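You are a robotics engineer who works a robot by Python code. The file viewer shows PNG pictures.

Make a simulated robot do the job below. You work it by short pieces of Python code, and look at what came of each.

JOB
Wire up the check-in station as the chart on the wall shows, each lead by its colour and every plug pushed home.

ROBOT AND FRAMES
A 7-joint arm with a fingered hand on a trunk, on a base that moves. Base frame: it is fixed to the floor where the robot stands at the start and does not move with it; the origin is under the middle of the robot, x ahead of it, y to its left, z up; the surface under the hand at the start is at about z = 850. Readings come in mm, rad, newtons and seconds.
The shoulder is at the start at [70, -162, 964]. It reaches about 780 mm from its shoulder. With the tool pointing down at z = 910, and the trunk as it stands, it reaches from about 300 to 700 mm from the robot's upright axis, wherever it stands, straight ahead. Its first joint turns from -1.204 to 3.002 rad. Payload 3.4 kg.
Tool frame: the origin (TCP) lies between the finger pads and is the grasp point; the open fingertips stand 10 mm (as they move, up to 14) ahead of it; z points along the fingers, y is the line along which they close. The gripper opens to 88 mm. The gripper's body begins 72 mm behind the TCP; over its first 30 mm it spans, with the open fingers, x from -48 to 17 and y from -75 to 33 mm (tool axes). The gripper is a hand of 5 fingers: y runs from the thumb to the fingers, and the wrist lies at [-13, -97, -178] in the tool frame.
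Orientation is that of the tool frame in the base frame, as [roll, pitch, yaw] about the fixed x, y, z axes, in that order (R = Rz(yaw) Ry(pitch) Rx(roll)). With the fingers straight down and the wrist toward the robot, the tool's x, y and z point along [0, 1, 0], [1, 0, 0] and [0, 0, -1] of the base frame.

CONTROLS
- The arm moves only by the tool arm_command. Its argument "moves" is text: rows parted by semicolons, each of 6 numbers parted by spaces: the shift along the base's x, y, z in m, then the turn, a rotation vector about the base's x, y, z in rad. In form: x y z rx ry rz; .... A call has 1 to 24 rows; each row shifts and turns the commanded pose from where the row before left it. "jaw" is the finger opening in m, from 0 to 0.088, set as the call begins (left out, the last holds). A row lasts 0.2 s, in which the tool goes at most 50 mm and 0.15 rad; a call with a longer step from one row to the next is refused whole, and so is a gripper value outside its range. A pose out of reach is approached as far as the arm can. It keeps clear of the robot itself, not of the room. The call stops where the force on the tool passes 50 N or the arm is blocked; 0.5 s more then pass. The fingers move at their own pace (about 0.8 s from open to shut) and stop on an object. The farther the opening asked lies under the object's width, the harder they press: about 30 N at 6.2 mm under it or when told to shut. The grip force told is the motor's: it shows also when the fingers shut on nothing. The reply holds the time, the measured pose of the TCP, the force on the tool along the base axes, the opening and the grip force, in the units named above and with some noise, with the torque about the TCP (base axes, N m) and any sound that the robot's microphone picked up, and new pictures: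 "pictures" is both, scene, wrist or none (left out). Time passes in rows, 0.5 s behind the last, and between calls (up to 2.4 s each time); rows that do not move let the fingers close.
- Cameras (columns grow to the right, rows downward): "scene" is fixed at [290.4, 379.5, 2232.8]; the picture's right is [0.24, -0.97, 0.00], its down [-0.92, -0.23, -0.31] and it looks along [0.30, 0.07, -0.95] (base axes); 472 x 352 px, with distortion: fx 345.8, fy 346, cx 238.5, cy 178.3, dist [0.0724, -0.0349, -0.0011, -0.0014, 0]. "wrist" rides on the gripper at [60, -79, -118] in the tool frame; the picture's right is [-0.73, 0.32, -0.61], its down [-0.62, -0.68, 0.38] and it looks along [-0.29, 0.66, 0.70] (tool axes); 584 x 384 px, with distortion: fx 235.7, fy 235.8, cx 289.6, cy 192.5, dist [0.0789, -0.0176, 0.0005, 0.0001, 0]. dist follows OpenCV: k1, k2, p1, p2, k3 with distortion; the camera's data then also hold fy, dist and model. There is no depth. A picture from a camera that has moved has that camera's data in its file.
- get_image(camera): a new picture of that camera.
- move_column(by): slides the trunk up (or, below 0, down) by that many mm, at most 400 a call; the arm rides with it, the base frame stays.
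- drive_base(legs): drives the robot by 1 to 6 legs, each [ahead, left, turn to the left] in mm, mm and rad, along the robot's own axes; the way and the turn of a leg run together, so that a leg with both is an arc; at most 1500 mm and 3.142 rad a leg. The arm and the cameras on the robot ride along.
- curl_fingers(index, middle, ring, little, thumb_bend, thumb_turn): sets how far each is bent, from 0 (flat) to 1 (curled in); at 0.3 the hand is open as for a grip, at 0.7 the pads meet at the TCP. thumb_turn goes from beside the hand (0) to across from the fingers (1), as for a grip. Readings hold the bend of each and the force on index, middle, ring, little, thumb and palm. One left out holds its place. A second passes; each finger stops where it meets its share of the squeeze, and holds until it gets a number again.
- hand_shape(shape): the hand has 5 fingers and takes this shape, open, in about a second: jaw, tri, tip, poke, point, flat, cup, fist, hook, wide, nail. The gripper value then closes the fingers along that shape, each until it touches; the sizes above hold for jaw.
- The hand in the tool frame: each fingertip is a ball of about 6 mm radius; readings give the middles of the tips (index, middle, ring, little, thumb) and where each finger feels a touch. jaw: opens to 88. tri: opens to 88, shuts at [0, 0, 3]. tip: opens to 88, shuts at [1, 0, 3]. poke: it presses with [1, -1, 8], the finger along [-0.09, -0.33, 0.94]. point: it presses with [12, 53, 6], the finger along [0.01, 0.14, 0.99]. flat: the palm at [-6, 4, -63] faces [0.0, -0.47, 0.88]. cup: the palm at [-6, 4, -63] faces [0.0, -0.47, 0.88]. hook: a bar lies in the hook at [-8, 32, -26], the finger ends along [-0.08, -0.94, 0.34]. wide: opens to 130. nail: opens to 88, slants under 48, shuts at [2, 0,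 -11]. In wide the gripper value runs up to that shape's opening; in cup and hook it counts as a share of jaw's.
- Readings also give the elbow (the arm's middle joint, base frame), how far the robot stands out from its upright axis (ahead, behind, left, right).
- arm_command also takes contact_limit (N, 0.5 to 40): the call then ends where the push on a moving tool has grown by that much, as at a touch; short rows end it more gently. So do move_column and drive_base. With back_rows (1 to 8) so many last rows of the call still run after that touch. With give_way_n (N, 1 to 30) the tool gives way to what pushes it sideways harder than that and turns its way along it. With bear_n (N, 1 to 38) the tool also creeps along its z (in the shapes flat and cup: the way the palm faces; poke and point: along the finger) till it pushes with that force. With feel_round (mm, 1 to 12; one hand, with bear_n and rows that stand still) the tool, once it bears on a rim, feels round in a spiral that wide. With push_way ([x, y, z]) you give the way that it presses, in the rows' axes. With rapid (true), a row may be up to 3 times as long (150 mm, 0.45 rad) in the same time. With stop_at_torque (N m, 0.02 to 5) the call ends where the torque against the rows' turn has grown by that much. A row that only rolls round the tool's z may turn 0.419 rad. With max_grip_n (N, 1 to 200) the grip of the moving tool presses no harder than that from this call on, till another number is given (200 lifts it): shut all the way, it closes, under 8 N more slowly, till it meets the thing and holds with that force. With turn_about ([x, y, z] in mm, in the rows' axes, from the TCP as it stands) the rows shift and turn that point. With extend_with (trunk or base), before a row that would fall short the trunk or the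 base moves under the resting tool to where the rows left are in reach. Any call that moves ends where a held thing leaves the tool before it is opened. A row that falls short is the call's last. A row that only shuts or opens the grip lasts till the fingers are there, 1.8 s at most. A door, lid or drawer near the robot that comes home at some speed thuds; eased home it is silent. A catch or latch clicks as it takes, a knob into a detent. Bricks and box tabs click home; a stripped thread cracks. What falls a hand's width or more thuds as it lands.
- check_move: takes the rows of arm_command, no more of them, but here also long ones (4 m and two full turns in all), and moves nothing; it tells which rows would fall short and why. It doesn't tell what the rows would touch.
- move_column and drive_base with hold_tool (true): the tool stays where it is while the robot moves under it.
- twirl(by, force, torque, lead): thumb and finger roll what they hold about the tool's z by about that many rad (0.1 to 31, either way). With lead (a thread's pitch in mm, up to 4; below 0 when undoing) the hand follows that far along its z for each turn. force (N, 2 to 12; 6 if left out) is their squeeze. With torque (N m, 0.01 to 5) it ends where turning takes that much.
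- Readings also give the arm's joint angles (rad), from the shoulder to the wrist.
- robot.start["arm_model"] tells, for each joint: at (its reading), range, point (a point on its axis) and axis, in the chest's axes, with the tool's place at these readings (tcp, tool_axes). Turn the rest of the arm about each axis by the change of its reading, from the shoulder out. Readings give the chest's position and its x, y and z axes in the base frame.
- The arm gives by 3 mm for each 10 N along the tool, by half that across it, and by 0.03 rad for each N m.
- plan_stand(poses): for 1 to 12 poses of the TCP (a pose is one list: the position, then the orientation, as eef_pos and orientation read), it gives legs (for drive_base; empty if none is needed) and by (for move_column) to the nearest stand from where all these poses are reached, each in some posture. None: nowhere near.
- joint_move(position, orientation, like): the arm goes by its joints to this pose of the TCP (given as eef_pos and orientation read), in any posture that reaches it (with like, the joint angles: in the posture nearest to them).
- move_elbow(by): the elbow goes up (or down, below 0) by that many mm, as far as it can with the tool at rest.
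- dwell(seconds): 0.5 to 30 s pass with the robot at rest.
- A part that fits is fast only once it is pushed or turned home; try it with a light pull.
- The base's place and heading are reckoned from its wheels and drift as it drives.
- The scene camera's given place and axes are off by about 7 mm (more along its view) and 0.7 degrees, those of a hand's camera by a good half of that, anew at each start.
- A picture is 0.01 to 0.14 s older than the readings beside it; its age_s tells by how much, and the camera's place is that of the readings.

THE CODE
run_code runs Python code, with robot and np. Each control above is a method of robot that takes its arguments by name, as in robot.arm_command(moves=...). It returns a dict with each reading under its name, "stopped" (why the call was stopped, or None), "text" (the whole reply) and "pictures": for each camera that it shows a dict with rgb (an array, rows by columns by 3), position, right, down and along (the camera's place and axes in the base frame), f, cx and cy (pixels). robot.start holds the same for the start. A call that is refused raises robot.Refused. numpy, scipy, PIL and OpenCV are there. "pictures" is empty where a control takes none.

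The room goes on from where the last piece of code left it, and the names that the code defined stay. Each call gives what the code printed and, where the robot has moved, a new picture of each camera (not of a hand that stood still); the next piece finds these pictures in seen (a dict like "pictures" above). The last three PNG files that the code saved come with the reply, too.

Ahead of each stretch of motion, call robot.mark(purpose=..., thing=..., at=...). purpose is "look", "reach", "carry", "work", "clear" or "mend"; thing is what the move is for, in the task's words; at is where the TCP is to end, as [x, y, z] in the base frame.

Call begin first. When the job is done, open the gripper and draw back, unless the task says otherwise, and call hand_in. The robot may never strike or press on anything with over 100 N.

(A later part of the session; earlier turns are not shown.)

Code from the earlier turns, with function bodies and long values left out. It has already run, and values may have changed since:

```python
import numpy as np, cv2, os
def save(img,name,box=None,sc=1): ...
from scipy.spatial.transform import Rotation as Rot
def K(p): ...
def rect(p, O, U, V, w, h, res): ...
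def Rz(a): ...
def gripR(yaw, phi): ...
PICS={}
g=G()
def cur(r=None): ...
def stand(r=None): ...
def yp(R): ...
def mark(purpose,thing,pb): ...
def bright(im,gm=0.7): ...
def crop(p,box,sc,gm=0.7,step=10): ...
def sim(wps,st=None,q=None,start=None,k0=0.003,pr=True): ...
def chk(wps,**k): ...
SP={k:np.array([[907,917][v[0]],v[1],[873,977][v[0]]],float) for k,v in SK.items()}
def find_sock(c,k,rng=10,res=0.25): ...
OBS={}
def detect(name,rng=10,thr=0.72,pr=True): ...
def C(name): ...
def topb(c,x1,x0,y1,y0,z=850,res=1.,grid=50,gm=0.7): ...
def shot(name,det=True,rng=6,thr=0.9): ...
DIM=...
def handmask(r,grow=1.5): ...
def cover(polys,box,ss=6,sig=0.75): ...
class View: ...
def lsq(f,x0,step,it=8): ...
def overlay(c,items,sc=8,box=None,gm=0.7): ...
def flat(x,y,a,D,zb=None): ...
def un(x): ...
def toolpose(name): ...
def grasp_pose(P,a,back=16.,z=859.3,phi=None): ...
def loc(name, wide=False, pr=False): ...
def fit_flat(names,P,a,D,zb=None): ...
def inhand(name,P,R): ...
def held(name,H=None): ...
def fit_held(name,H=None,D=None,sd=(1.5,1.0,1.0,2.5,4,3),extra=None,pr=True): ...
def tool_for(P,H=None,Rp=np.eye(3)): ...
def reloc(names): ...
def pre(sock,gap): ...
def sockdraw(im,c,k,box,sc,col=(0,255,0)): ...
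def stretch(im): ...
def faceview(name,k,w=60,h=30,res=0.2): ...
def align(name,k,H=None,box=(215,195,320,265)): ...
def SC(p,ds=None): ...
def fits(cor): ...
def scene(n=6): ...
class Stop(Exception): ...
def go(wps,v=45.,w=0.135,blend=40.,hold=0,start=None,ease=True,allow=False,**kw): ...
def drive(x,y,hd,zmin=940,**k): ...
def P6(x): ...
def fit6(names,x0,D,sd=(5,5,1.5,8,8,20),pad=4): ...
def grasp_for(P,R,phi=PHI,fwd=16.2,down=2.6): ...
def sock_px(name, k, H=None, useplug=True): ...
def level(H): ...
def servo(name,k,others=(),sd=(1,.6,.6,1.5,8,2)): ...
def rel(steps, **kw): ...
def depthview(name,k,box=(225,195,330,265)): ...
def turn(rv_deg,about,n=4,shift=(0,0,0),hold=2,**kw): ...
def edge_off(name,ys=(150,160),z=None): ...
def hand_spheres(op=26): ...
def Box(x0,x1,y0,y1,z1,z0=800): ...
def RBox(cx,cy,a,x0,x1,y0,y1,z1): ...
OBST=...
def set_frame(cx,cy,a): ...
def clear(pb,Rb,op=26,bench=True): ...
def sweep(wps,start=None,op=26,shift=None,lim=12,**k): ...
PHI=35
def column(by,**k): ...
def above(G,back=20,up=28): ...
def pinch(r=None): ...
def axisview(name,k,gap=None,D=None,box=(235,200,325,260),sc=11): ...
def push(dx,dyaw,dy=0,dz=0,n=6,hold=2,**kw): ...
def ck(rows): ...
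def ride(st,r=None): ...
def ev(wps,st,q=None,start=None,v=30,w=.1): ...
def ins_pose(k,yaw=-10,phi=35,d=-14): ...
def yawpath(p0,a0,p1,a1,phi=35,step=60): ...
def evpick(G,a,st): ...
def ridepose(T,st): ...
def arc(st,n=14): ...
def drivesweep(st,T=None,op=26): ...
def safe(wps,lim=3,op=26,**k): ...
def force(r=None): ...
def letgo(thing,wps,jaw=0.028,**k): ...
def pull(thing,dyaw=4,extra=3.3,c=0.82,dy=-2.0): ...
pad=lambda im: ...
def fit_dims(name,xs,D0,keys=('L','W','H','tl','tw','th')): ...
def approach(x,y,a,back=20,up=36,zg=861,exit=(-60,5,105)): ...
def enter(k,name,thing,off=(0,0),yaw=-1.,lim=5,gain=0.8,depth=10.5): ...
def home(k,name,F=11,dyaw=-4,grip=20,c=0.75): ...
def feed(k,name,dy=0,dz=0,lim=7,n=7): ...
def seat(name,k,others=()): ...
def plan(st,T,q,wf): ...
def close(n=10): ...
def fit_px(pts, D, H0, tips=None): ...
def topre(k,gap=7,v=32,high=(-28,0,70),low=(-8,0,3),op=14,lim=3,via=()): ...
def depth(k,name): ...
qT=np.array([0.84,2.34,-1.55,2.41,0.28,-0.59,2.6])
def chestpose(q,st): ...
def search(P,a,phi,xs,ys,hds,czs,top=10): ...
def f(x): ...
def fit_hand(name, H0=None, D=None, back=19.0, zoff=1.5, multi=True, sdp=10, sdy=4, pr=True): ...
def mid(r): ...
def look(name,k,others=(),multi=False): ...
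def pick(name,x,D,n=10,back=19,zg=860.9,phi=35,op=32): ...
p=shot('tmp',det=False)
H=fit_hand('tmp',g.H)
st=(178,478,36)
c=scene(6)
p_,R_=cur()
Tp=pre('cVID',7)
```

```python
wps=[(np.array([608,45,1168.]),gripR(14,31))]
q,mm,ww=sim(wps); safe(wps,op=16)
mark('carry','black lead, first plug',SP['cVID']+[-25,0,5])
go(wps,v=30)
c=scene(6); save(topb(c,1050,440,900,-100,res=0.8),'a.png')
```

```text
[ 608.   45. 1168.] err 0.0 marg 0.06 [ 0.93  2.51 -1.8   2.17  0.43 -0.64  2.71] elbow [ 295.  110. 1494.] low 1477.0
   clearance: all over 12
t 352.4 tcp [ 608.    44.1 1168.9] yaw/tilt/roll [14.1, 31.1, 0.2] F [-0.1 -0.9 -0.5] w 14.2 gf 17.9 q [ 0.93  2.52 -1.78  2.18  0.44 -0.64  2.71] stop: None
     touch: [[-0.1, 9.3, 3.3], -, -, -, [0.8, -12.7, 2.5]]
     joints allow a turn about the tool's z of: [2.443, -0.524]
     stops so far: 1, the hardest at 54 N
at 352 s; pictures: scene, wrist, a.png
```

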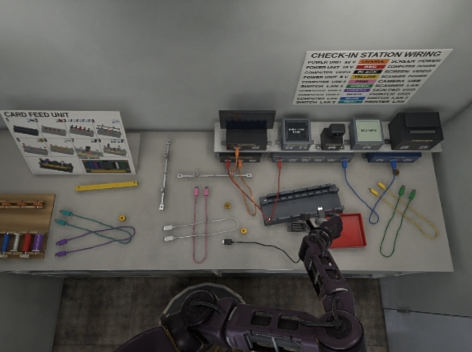

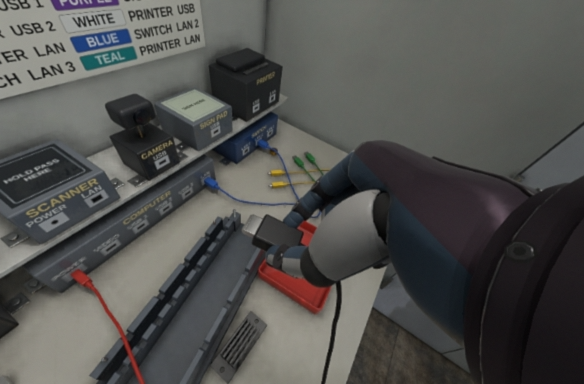

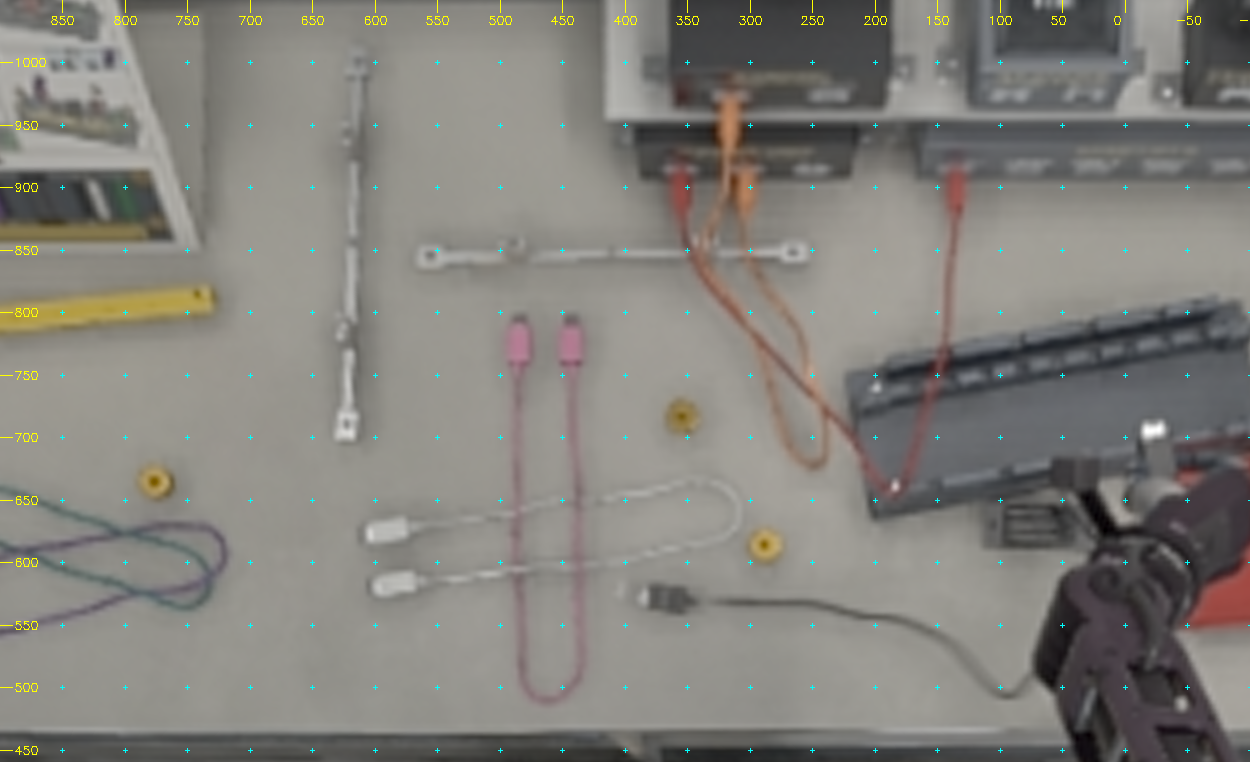

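```python
wps=[(np.array([785,78,1135.]),gripR(4,31))]
q,mm,ww=sim(wps); safe(wps,op=16)
go(wps,v=40)
column(-170)
print(np.round(stand(),1))
shot('k2',rng=6,thr=.85); reloc(['k2']); H=fit_hand('k2',g.H); g.H=g.H0=level(H)
c=scene(6); save(topb(c,1050,440,900,-100,res=0.8),'a.png')
```

```text
[ 785.   78. 1135.] err 0.0 marg 0.05 [ 0.86  1.92 -1.43  1.71  0.78 -1.    2.62] elbow [ 457.  112. 1415.] low 1415.0
   clearance: all over 12
t 355.4 tcp [ 785.    78.4 1133.5] yaw/tilt/roll [4.1, 30.8, -0.3] F [ 0.1 -0.6 -0.7] w 14.1 gf 18.0 q [ 0.9   1.92 -1.45  1.72  0.76 -1.03  2.62] stop: None
     touch: [[-0.5, 9.9, 3.1], -, -, -, [-0.2, -10.7, 1.6]]
     joints allow a turn about the tool's z of: [1.92, -1.396]
     stops so far: 1, the hardest at 54 N
t 358.0 tcp [785.1  79.4 964.9] yaw/tilt/roll [4.1, 30.8, -0.3] F [0.4 0.1 0.1] w 14.2 gf 18.0 q [ 0.9   1.92 -1.46  1.72  0.76 -1.03  2.61] stop: None
     touch: [[0.7, 9.8, 3.6], -, -, -, [0.7, -11.1, 2.1]]
     stops so far: 1, the hardest at 54 N
[ 177.4  477.3   36.  1190.8]
k2  cPOW(0.0,1.2|0.61) cVID(0.0,0.8|0.94) USB1(0.2,1.0|0.91) USB2(0.5,1.0|0.91) USB3(1.5,1.2|0.92) cLAN(2.2,0.8|0.42) LAN1(3.5,2.2|0.77) LAN2(3.5,0.8|0.45) LAN3(5.2,2.5|0.65) scPOW(0.0,0.2|0.97) scLAN(0.0,0.5|0.96) cam(0.8,0.5|0.98) sign(2.0,0.8|0.95) prUSB(4.0,1.0|0.88) prLAN(5.0,1.2|0.78)
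   odo 0.34 [1.8 0.3 0. ] rms 0.36
   hand: pinch in plug [-18.5  -0.4   3. ] rpy [  1.6 -13.9   0.4] line 1.0 rms 0.58
at 358 s; pictures: scene, wrist, a.png
```

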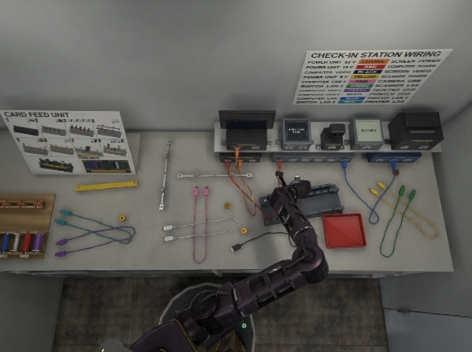

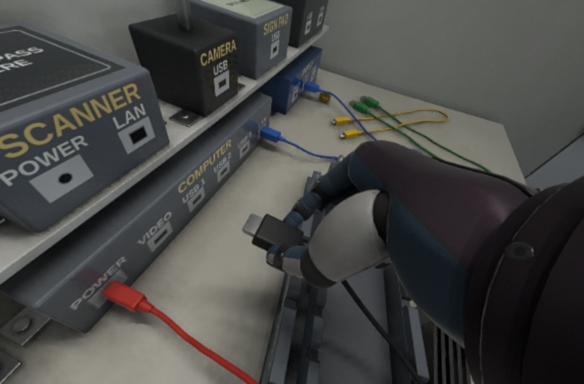

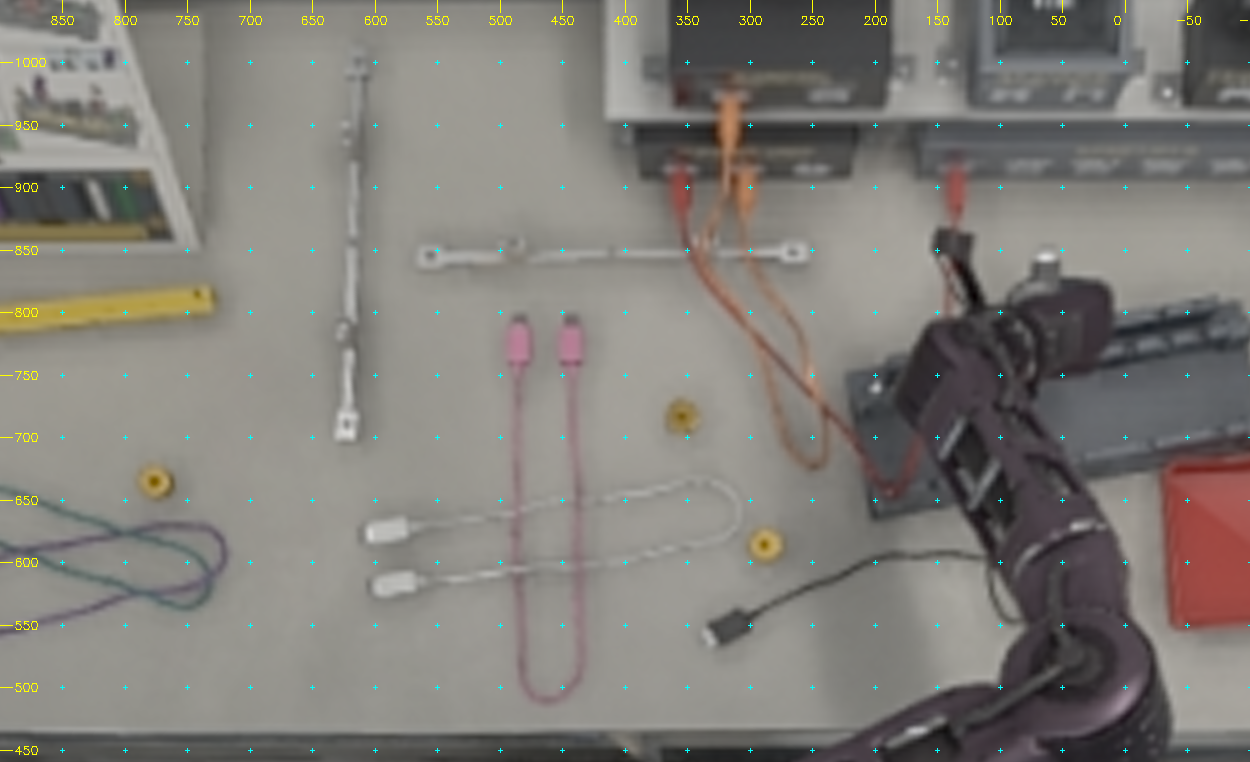

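```python
print(PHI)
save(overlay(C('k2'),[held('k2',H)+(g.D,)]),'a.png')
Tp=pre('cVID',7); print(Tp[0].round(1),yp(Tp[1]))
for dx in (0,10,18,23):
    d=clear(Tp[0]+[dx,0,0],Rz(np.radians(-4))@Tp[1],14); print(dx,{k:(round(v[0],1),int(v[1])) for k,v in d.items() if v[0]<25})
print(hand_spheres(14).round())
```

```text
35
[869.7  83.  881. ] (np.float64(-0.4), np.float64(21.1), np.float64(-0.1))
0 {'upper': (np.float64(12.3), 27)}
10 {'comp': (np.float64(16.8), 16), 'upper': (np.float64(2.8), 27)}
18 {'comp': (np.float64(8.8), 16), 'upper': (np.float64(-4.4), 27)}
23 {'comp': (np.float64(3.8), 16), 'shelf': (np.float64(21.2), 4), 'upper': (np.float64(-8.4), 27)}
[[   0.   13.    3.    6.]
 [   2.   16.  -10.    7.]
 [   4.   26.  -27.    8.]
 [   7.   24.  -46.    9.]
 [   9.   17.  -64.   11.]
 [  -8.    6.  -20.    7.]
 [  -8.   30.  -22.    8.]
 [  -8.   18.  -64.   10.]
 [ -22.    3.  -26.    7.]
 [ -23.   26.  -26.    8.]
 [ -24.   16.  -66.   10.]
 [ -34.    1.  -34.    7.]
 [ -37.   20.  -36.    8.]
 [ -38.   17.  -53.    8.]
 [ -39.   14.  -68.   10.]
 [ -31.   -7.  -52.    6.]
 [  -0.  -13.    2.    7.]
 [  -1.  -17.  -12.    8.]
 [  -1.  -29.  -39.   12.]
 [  -3.  -28.  -65.   15.]
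 [  -5.  -25.  -85.   18.]
 [ -33.   -5.  -85.   15.]
 [ -33.  -30. -100.   18.]
 [   0.   -5.  -85.   17.]
 [ -13.  -55. -122.   35.]
 [ -13.  -76. -150.   40.]
 [ -13.  -97. -178.   50.]
 [  63.  -87. -126.   20.]
 [  35.  -82. -132.   10.]]
at 358 s; pictures: a.png
```

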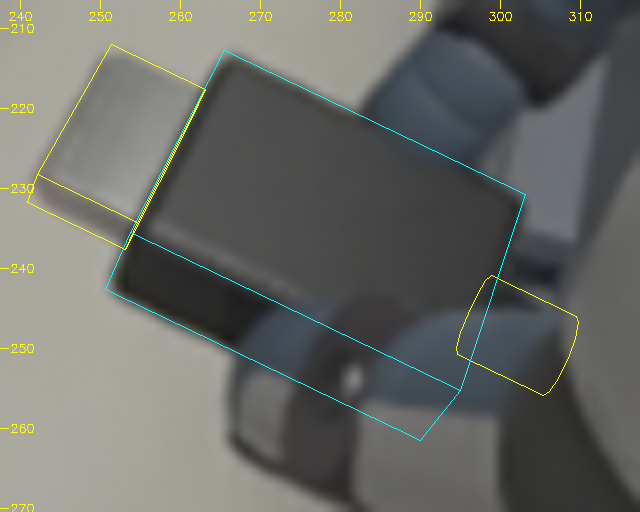

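```python
def frontview(name,y1,y0,z1,z0,x=921.1,res=0.6):
    im=bright(rect(C(name),[x,y1,z1],[0,-1,0],[0,0,-1],y1-y0,z1-z0,res),0.6).astype(np.uint8).copy()
    for y in range(int(np.ceil(y0/20))*20,int(y1),20):
        u=int((y1-y)/res); cv2.line(im,(u,0),(u,8),(255,255,0),1)
        if y%40==0: cv2.putText(im,str(y),(u-12,20),0,0.35,(255,255,0),1)
        for z in range(int(np.ceil(z0/20))*20,int(z1),20): cv2.drawMarker(im,(u,int((z1-z)/res)),(0,255,255),0,3)
    for z in range(int(np.ceil(z0/20))*20,int(z1),20): cv2.putText(im,str(z),(0,int((z1-z)/res)+4),0,0.35,(255,255,0),1)
    return im
save(np.vstack([frontview('k1',380,-460,1080,930),frontview('k2',380,-460,1080,930)]),'a.png')
```

```text
at 358 s; pictures: a.png
```

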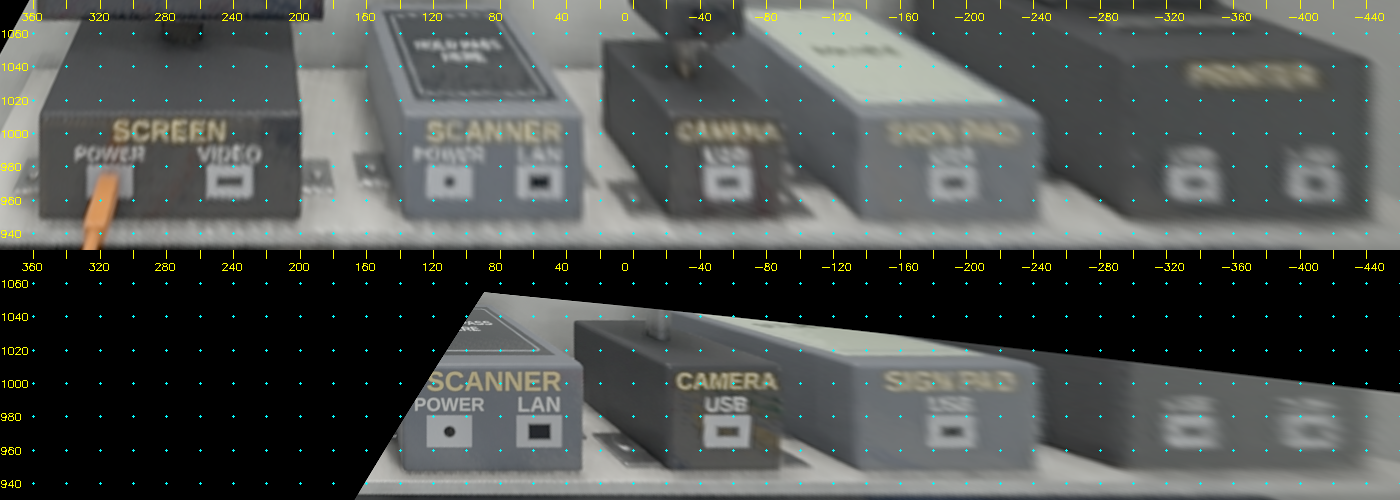

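```python
del OBST['upper']
OBST['screen']=Box(920,1040,198,357,1013) if False else (np.array([980,277.5,981.]),np.array([60,79.5,32.]),np.eye(3))
OBST['scanner']=(np.array([980,84,981.]),np.array([60,55,32.]),np.eye(3))
OBST['camb']=(np.array([980,-56,981.]),np.array([60,33,32.]),np.eye(3))
OBST['signp']=(np.array([980,-190.5,981.]),np.array([60,54.5,32.]),np.eye(3))
mark('carry','black lead, first plug',SP['cVID']+[-35,-2,5])
topre('cVID',gap=7,high=(-28,0,55),low=(-8,0,3),op=15)
save(look('k3','cVID',('USB1','USB2')),'a.png')
```

```text
pre [869.7  83.  881. ] (np.float64(-0.4), np.float64(21.1), np.float64(-0.1))
   clearance: {'comp': (9, 16, [888.0, 83.0, 881.0])}
t 360.7 tcp [870.5  80.3 879.7] yaw/tilt/roll [-0.7, 21.0, -0.1] F [0.4 0.5 1.1] w 13.4 gf 18.3 q [ 0.87  1.42 -1.34  0.98  0.93 -1.05  2.23] stop: None
     touch: [[0.6, 9.6, 3.0], -, -, -, [-1.1, -11.5, 2.2]]
     joints allow a turn about the tool's z of: [0.524, -1.047]
     stops so far: 1, the hardest at 54 N
k3  scPOW(-1.5,0.2|0.92)
   hand: pinch in plug [-18.3  -0.2   2.1] rpy [  1.6 -11.1   1.9] line 2.6 rms 0.55
    cVID d[ 0.1 -1.1] R2 0.85 USB1 d[-0.4 -0.4] R2 0.97 USB2 d[-0.4  0.1] R2 0.94
   loc k3 [-0.3  1.8 -0. ] [-0.01  0.05 -0.02] rms 0.81
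   tip - socket [-7.9  0.2 -2.3] rpy [2.  2.9 1.2]
at 361 s; pictures: scene, wrist, a.png
```

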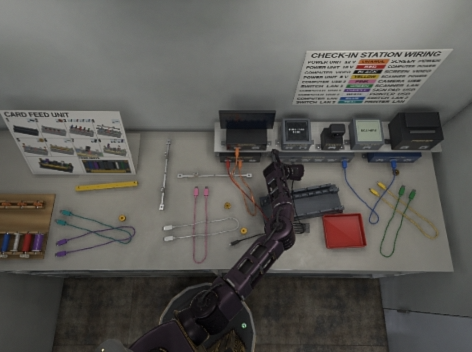

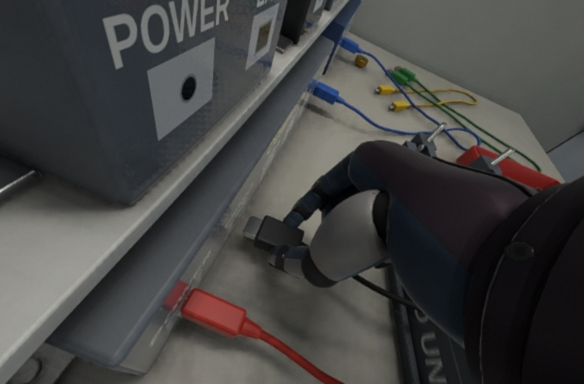

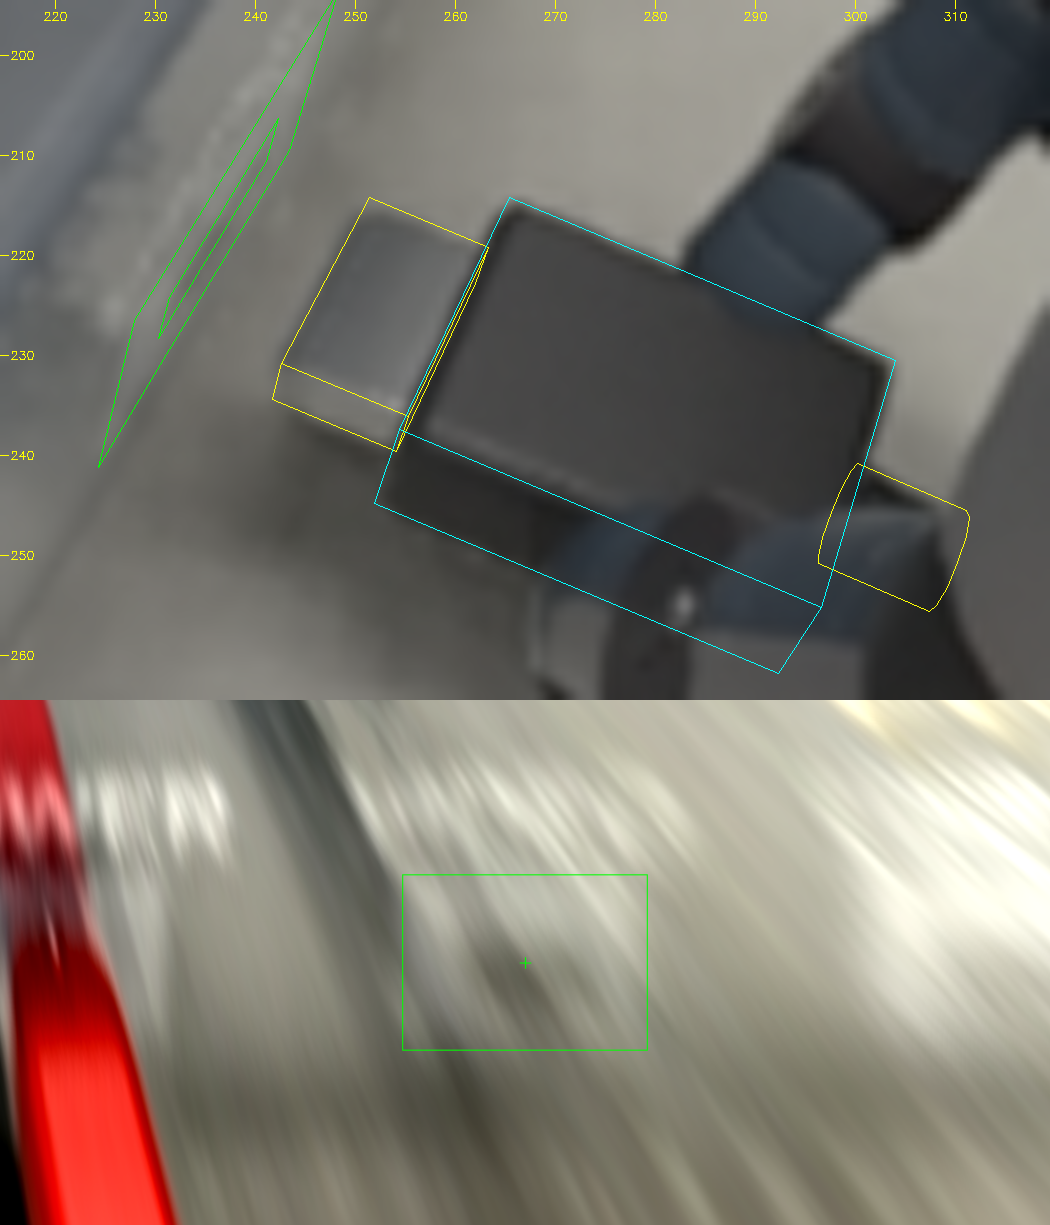

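```python
c=C('k3'); im=crop(c,(130,0,340,160),5)
for k in ('scPOW','scLAN'): sockdraw(im,c,k,(130,0,340,160),5); print(k,find_sock(c,k,5))
x,e=fit6(['k3'],np.r_[SP['cPOW']-[1,0,0],0,0,0],dict(DIM['p'],tl=0.5),sd=(4,2,.3,2,2,2),pad=3); print((x-np.r_[SP['cPOW'],0,0,0]).round(1),e)
save(im,'a.png'); save(overlay(c,[P6(x)+(dict(DIM['p'],tl=0.5),)],box=(165,275,275,350)),'b.png')
```

```text
scPOW (array([188.04236887,  87.72353981]), 0.9245439767837524, array([0., 0., 0.]))
scLAN None
[-1.4 -0.1 -0.2 -1.2 -3.8  1.3] 0.7838876509286361
at 361 s; pictures: a.png, b.png
```

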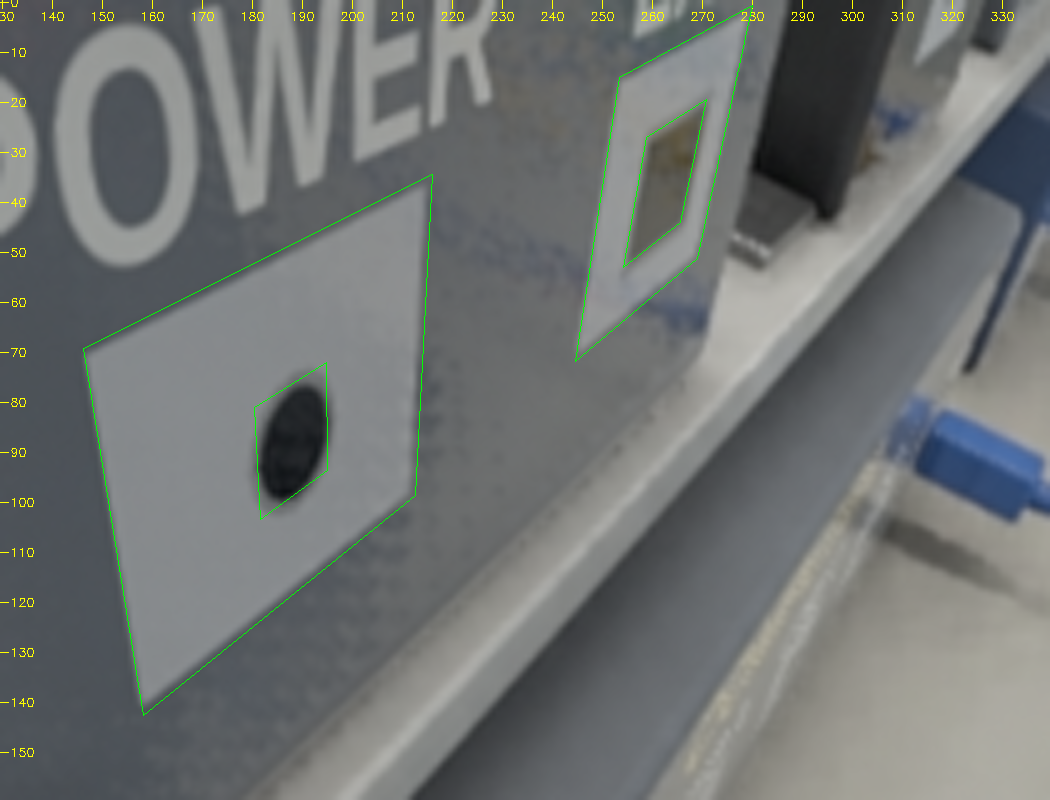

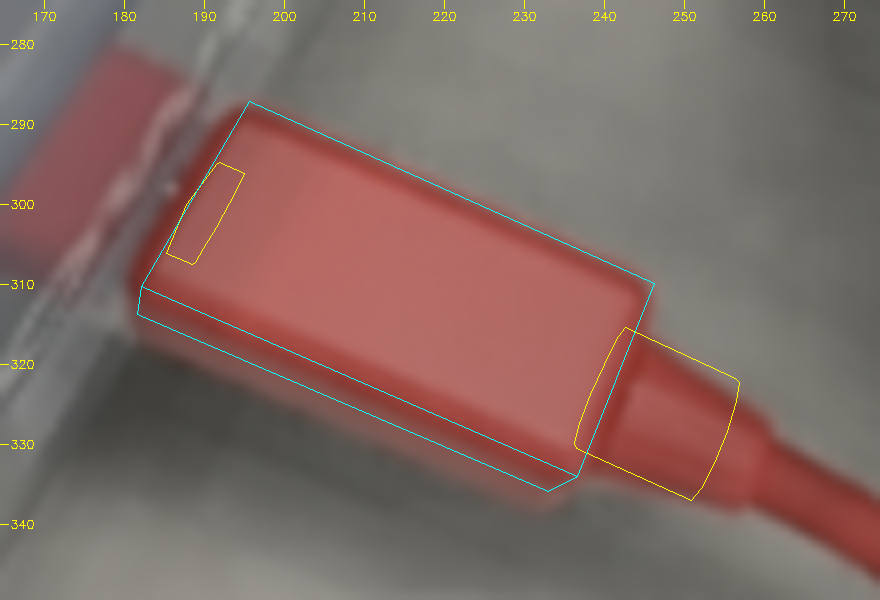

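```python
g.H0=level(g.H)
save(enter('cVID','k3','black lead, first plug',off=(0,0),yaw=-0.5,lim=5,gain=0.8,depth=9.5),'a.png')
```

```text
corr [ 7.9 -0.2  2.3] [ 0.  -2.3 -1.4]
t 363.0 tcp [880.4  81.4 881.9] yaw/tilt/roll [-2.2, 23.3, -0.1] F [-3.  0.  0.] w 14.3 gf 17.9 q [ 0.88  1.39 -1.32  0.92  0.91 -1.04  2.25] stop: stopped in row 9: the force on the tool changed by as much as was asked; the commanded pose now lies on the row's line, as far along as the tool got
     touch: [[-0.2, 10.3, 3.5], -, -, -, [-1.1, -10.9, 2.3]]
     joints allow a turn about the tool's z of: [0.349, -1.222]
     stops so far: 1, the hardest at 54 N
     stopped in row 9: the force on the tool changed by as much as was asked; the commanded pose now lies on the row's line, as far along as the tool got
   gap 7.1 depth 1.7 off [1.  0.3] rpy [1.6 1.6 0.8] pinch [881.1  83.6 878.9]
at 363 s; pictures: scene, wrist, a.png
```

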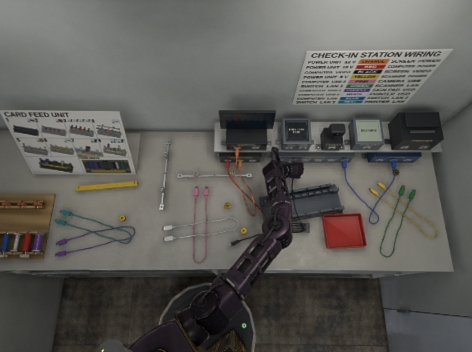

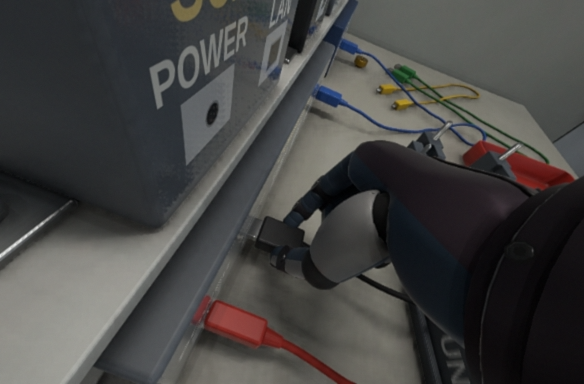

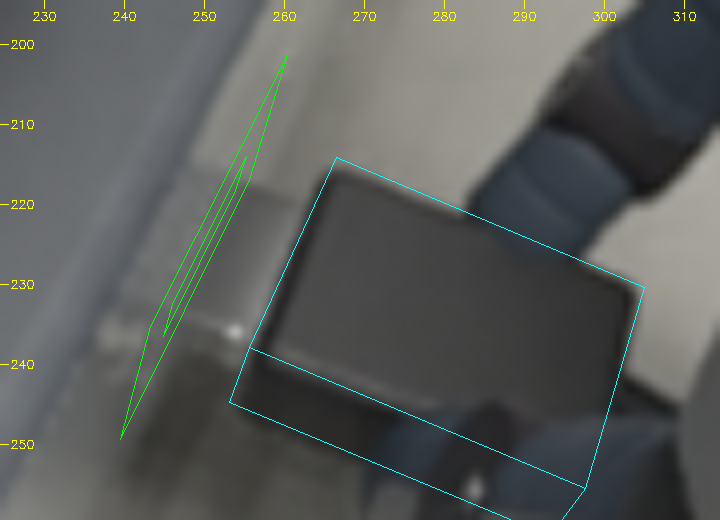

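```python
def depth2(k,name,keys=None,new=True):
    if new: shot(name,det=False)
    detect(name,4,0.85,pr=True); OBS[name]={a:b for a,b in OBS[name].items() if SP[a][2]>900 and a!=k}
    if OBS[name]: loc(name,pr=True); g.nz=PICS[name]['nz']
    else: PICS[name]['nz']=g.nz
    H=fit_held(name,g.H,D=dict(g.D,tl=2),sd=(2,.6,.6,1.5,4,3),pr=False); Pn,Rn=held(name,H); g.gap=gap=SP[k][0]-Pn[0]
    print('   gap %.1f depth %.1f'%(gap,g.D['tl']-gap),'off',(Pn-SP[k])[1:].round(1),'tip',(Pn+Rn[:,0]*g.D['tl']-SP[k]).round(1),'rpy',Rot.from_matrix(Rn).as_euler('xyz',degrees=True).round(1),'pinch',pinch()[0].round(1))
    return axisview(name,k,gap,box=(225,195,315,260),sc=8)
save(depth2('cVID','k4'),'a.png')
```

```text
k4  scPOW(-1.8,-1.0|0.90) scLAN(-3.0,-1.0|0.90)
   loc k4 [ 0.6  0.5 -0. ] [-0.    0.01 -0.01] rms 0.08
   gap 6.3 depth 2.5 off [-0.3  0.4] tip [ 2.5 -0.1  0.2] rpy [1.6 1.3 1.1] pinch [881.1  83.6 878.9]
at 363 s; pictures: a.png
```

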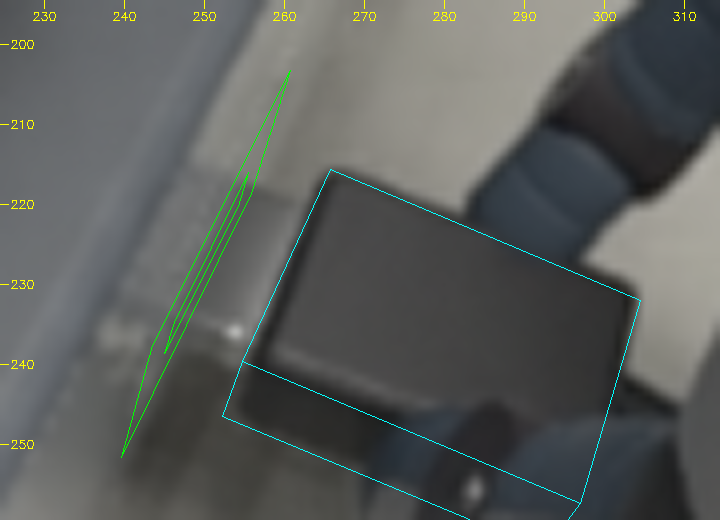

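```python
def home2(k,name,F=11,dyaw=-4,grip=20,c=0.75,dy=1.3,dz=-0.4,lim=None):
    d=g.gap+(F+force()[0])*c; kw=dict(contact_limit=lim) if lim else {}
    r=push(d,dyaw,dy=dy,dz=dz,n=8,hold=2,max_grip_n=grip,jaw=0.0,**kw); g.snap='snap' in r['text'] or 'click' in r['text']; print('   SNAP',g.snap,'F',force().round(1))
    return depth2(k,name)
mark('work','black lead, first plug',cur()[0]+[7,0,0])
save(home2('cVID','k5',F=11,dyaw=-4,lim=12),'a.png')
```

```text
t 365.1 tcp [888.4  82.6 882.1] yaw/tilt/roll [-6.1, 23.2, -0.1] F [-13.2   1.6   0.7] w 13.6 gf 19.8 q [ 0.92  1.3  -1.3   0.76  0.9  -1.08  2.21] stop: None
     mean force: [-13.09, -1.24, 1.87]
     touch: [[0.2, 9.9, 2.9], -, -, -, [-2.1, -11.5, 2.2]]
     joints allow a turn about the tool's z of: [0.175, -1.222]
     heard: snap
     stops so far: 1, the hardest at 54 N
    [17.8, 0.0, 0.0, 0.0, 19.6, 0.1] [-0.1, 11.1, 3.4] [-2.2, -14.6, 1.5] M [ 0.017  0.027 -0.03 ]
   pinch [888.5  84.4 879.4] line -0.2
   SNAP True F [-13.    1.9   1.9]
k5 
   gap -0.2 depth 9.0 off [0.3 1.6] tip [9.  0.4 1.5] rpy [1.8 0.3 0.1] pinch [888.5  84.4 879.4]
at 365 s; pictures: scene, wrist, a.png
```

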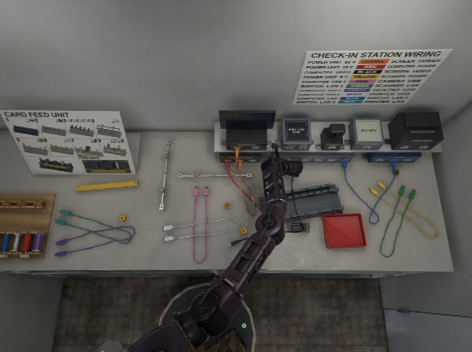

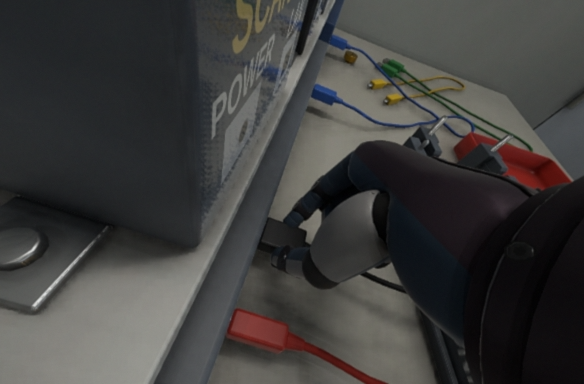

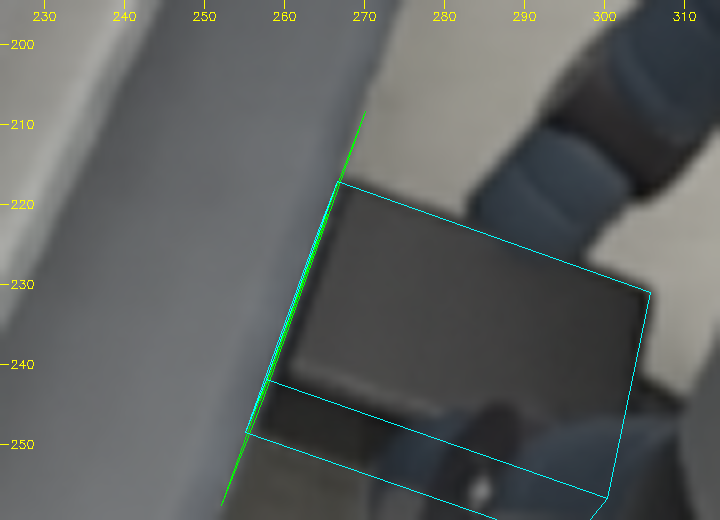

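```python
pull('black lead, first plug',dyaw=4,extra=2.5,c=.6,dy=-1.3)
save(depth2('cVID','k6'),'a.png')
```

```text
t 366.4 tcp [884.  83. 879.] yaw/tilt/roll [-1.7, 23.5, -0.1] F [ 2.2 -0.2  2.1] w 13.6 gf 19.6 q [ 0.87  1.38 -1.31  0.91  0.9  -1.03  2.25] stop: None
     mean force: [2.08, 0.3, 1.9]
     touch: [[-0.4, 8.2, 2.3], -, -, -, [2.7, -12.3, 2.3]]
     joints allow a turn about the tool's z of: [0.349, -1.047]
     stops so far: 1, the hardest at 54 N
    [18.6, 0.0, 0.0, 0.1, 18.6, 0.1] [-0.1, 11.1, 3.4] [2.6, -14.8, 1.8] M [-0.039 -0.032  0.1  ]
   pinch [886.3  84.7 877.1] line -5.7
   PULL 2.1 N, pinch moved -2.2
k6  scPOW(0.5,-1.0|0.89)
   loc k6 [ 0.  -0.6  0.9] [0.03 0.01 0.  ] rms 0.1
   gap 1.4 depth 7.4 off [0.2 0.8] tip [7.4 0.3 1.5] rpy [ 2.2 -4.7  0.7] pinch [886.3  84.7 877.1]
at 366 s; pictures: scene, wrist, a.png
```

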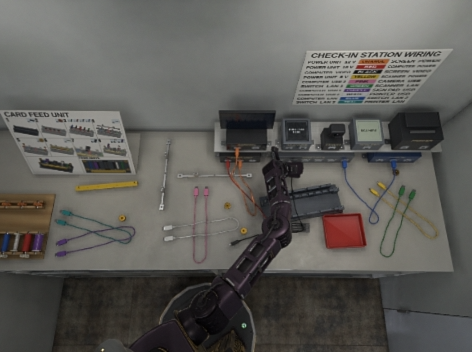

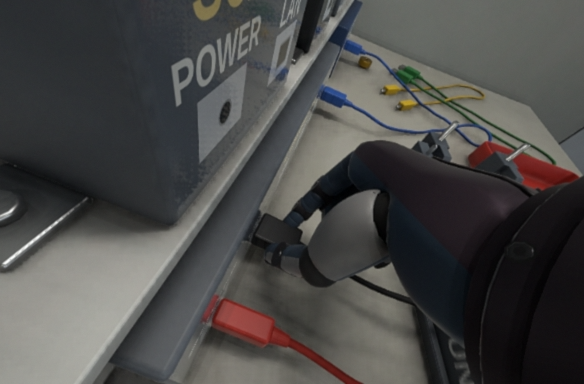

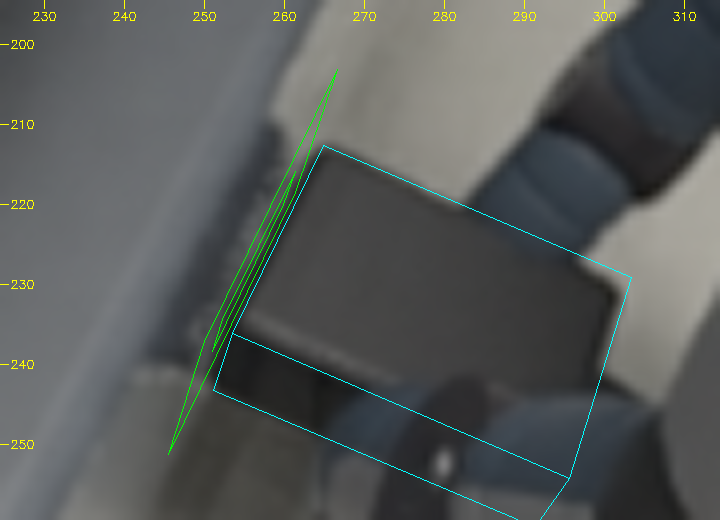

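```python
c=scene(8); save(topb(c,960,460,-100,-540,res=0.45),'a.png')
save(topb(C('k2'),960,460,-100,-540,res=0.45,z=854),'b.png')
import time; t=time.time()
search((797,-363),-25,33,[185],[-60,0,60,120,180],[0,12,24,36],[1100,1160,1220],top=12); print(time.time()-t)
```

```text
(np.float64(0.3), (185, 180, 36, 1100), array([ 0.59,  1.78, -1.36,  1.17,  1.08, -0.97,  2.68]))
(np.float64(0.24), (185, 180, 36, 1160), array([ 0.79,  1.65, -1.66,  1.05,  1.05, -0.89,  2.76]))
(np.float64(0.23), (185, 180, 24, 1220), array([ 0.78,  1.28, -1.43,  0.85,  0.82, -0.97,  2.7 ]))
(np.float64(0.15), (185, 180, 36, 1220), array([ 0.88,  1.46, -2.  ,  0.85,  1.18, -0.72,  2.84]))
(np.float64(0.11), (185, 120, 36, 1100), array([ 0.59,  1.81, -1.27,  1.4 ,  0.99, -1.15,  2.85]))
(np.float64(0.09), (185, 180, 24, 1160), array([ 0.69,  1.42, -1.14,  1.05,  0.77, -1.14,  2.62]))
(np.float64(0.08), (185, 120, 36, 1160), array([ 0.82,  1.68, -1.58,  1.3 ,  0.91, -1.09,  2.92]))
(np.float64(0.07), (185, 180, 12, 1220), array([ 0.88,  0.99, -1.17,  0.73,  0.55, -1.1 ,  2.52]))
(np.float64(0.04), (185, 120, 24, 1220), array([ 0.81,  1.31, -1.42,  1.11,  0.73, -1.17,  2.86]))
2.735039234161377
at 366 s; pictures: a.png, b.png
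```

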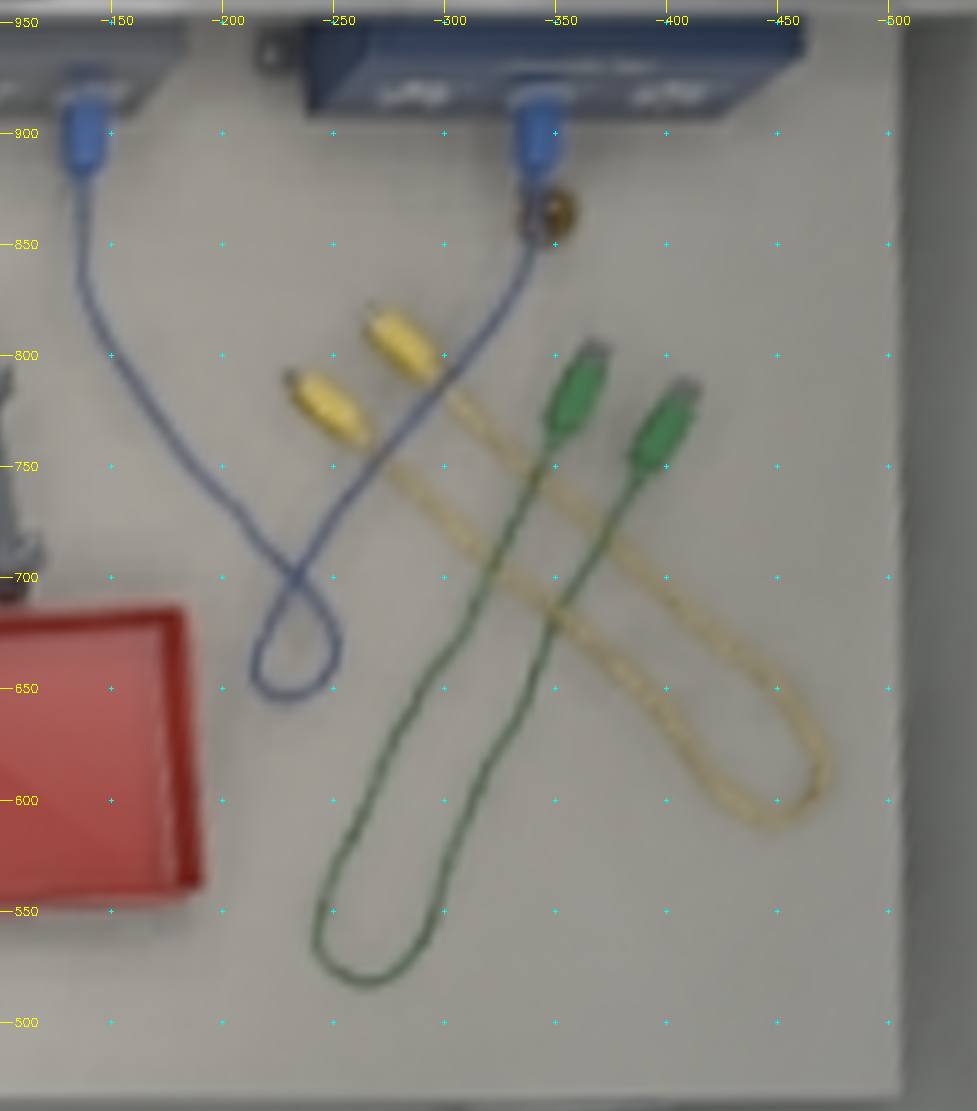

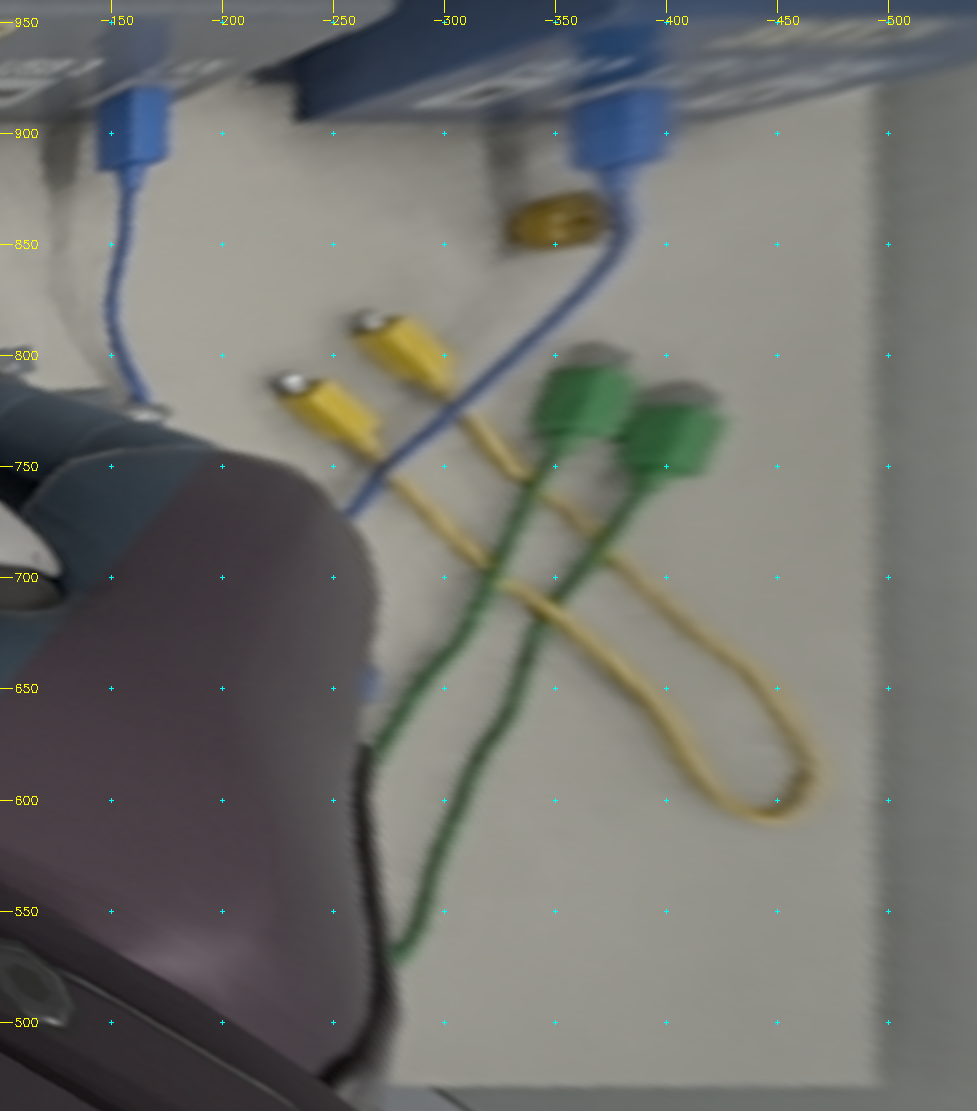

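```python
g.Hblack=g.H
def seqok(st,wps,q=None,start=None):
    s=start or chestpose(qT,st); o=ev(wps,st,q=qT if q is None else q,start=s)
    if len(o)<len(wps) or max(k[0] for k in o)>3: return None
    return round(min(min(k[1] for k in o),min(k[2] for k in o)-0.45),2),o[-1][3]
G=grasp_pose([797,-363,0],-25,19,860.6,37); A=above(G,8,38)
I0=(np.array([868,-276,881.]),gripR(0,27)); I1=(np.array([890,-274,881.]),gripR(-5,27))
res=[]
for y in (130,150,170,190,210):
  for hd in (24,30,36,42):
    for cz in (1080,1120,1160,1200):
        st=(185,y,hd,cz)
        a=seqok(st,[(A[0]+[-30,20,60],gripR(-15,37)),A,G])
        if a:
            b=seqok(st,[(np.array([840,-280,950.]),gripR(0,27)),I0,I1])
            res.append((a[0],b and b[0],st,a[1].round(2),b and b[1].round(2)))
for r_ in sorted(res,key=lambda a:-min(a[0],a[1] if a[1] is not None else -1))[:14]: print(r_)
```

```text
(np.float64(0.1), np.float64(0.1), (185, 130, 30, 1080), array([ 0.51,  1.73, -1.03,  1.44,  0.86, -1.26,  2.84]), array([-0.91,  1.93,  0.27,  1.06,  1.26, -1.02,  2.35]))
(np.float64(0.1), np.float64(0.1), (185, 130, 42, 1080), array([ 0.84,  1.95, -1.58,  1.43,  0.95, -1.08,  2.9 ]), array([ 0.13,  1.77, -0.72,  1.09,  1.18, -1.02,  2.31]))
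(np.float64(0.1), np.float64(0.1), (185, 150, 24, 1200), array([ 0.85,  1.37, -1.49,  1.11,  0.71, -1.1 ,  2.91]), array([ 0.91,  1.02, -0.96,  0.66,  0.55, -1.07,  2.1 ]))
(np.float64(0.1), np.float64(0.1), (185, 150, 30, 1080), array([ 0.51,  1.74, -1.06,  1.38,  0.88, -1.19,  2.8 ]), array([-0.93,  1.92,  0.27,  0.99,  1.29, -0.98,  2.29]))
(np.float64(0.1), np.float64(0.1), (185, 150, 30, 1120), array([ 0.71,  1.66, -1.3 ,  1.32,  0.82, -1.16,  2.85]), array([ 0.64,  1.25, -0.49,  0.94,  0.52, -1.29,  2.  ]))
(np.float64(0.1), np.float64(0.1), (185, 150, 36, 1120), array([ 0.86,  1.77, -1.58,  1.32,  0.88, -1.06,  2.9 ]), array([ 0.44,  1.46, -0.61,  0.97,  0.8 , -1.17,  2.14]))
(np.float64(0.1), np.float64(0.1), (185, 150, 42, 1080), array([ 0.82,  1.94, -1.6 ,  1.35,  0.99, -1.  ,  2.86]), array([ 0.07,  1.77, -0.73,  1.02,  1.25, -0.95,  2.25]))
(np.float64(0.1), np.float64(0.1), (185, 150, 42, 1120), array([ 1.02,  1.87, -1.82,  1.3 ,  0.91, -0.99,  2.9 ]), array([ 0.35,  1.65, -0.92,  0.97,  1.11, -0.97,  2.26]))
(np.float64(0.1), np.float64(0.1), (185, 170, 24, 1160), array([ 0.76,  1.45, -1.29,  1.15,  0.72, -1.13,  2.78]), array([ 0.89,  1.06, -0.75,  0.7 ,  0.48, -1.14,  1.97]))
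(np.float64(0.1), np.float64(0.1), (185, 170, 30, 1080), array([ 0.51,  1.74, -1.08,  1.3 ,  0.9 , -1.13,  2.76]), array([-0.97,  1.91,  0.28,  0.91,  1.34, -0.93,  2.21]))
(np.float64(0.1), np.float64(0.1), (185, 170, 30, 1120), array([ 0.7 ,  1.65, -1.31,  1.24,  0.84, -1.09,  2.8 ]), array([ 0.65,  1.24, -0.46,  0.86,  0.5 , -1.24,  1.94]))
(np.float64(0.1), np.float64(0.1), (185, 170, 30, 1160), array([ 0.85,  1.57, -1.55,  1.16,  0.83, -1.02,  2.87]), array([ 0.74,  1.23, -0.77,  0.76,  0.63, -1.1 ,  2.04]))
(np.float64(0.1), np.float64(0.1), (185, 170, 36, 1120), array([ 0.84,  1.76, -1.59,  1.24,  0.92, -0.99,  2.85]), array([ 0.42,  1.44, -0.57,  0.88,  0.8 , -1.12,  2.07]))
(np.float64(0.1), np.float64(0.1), (185, 170, 42, 1080), array([ 0.77,  1.93, -1.62,  1.27,  1.04, -0.92,  2.82]), array([ 0.02,  1.76, -0.72,  0.92,  1.32, -0.89,  2.17]))
at 366 s; pictures: none, as the robot has not moved
```

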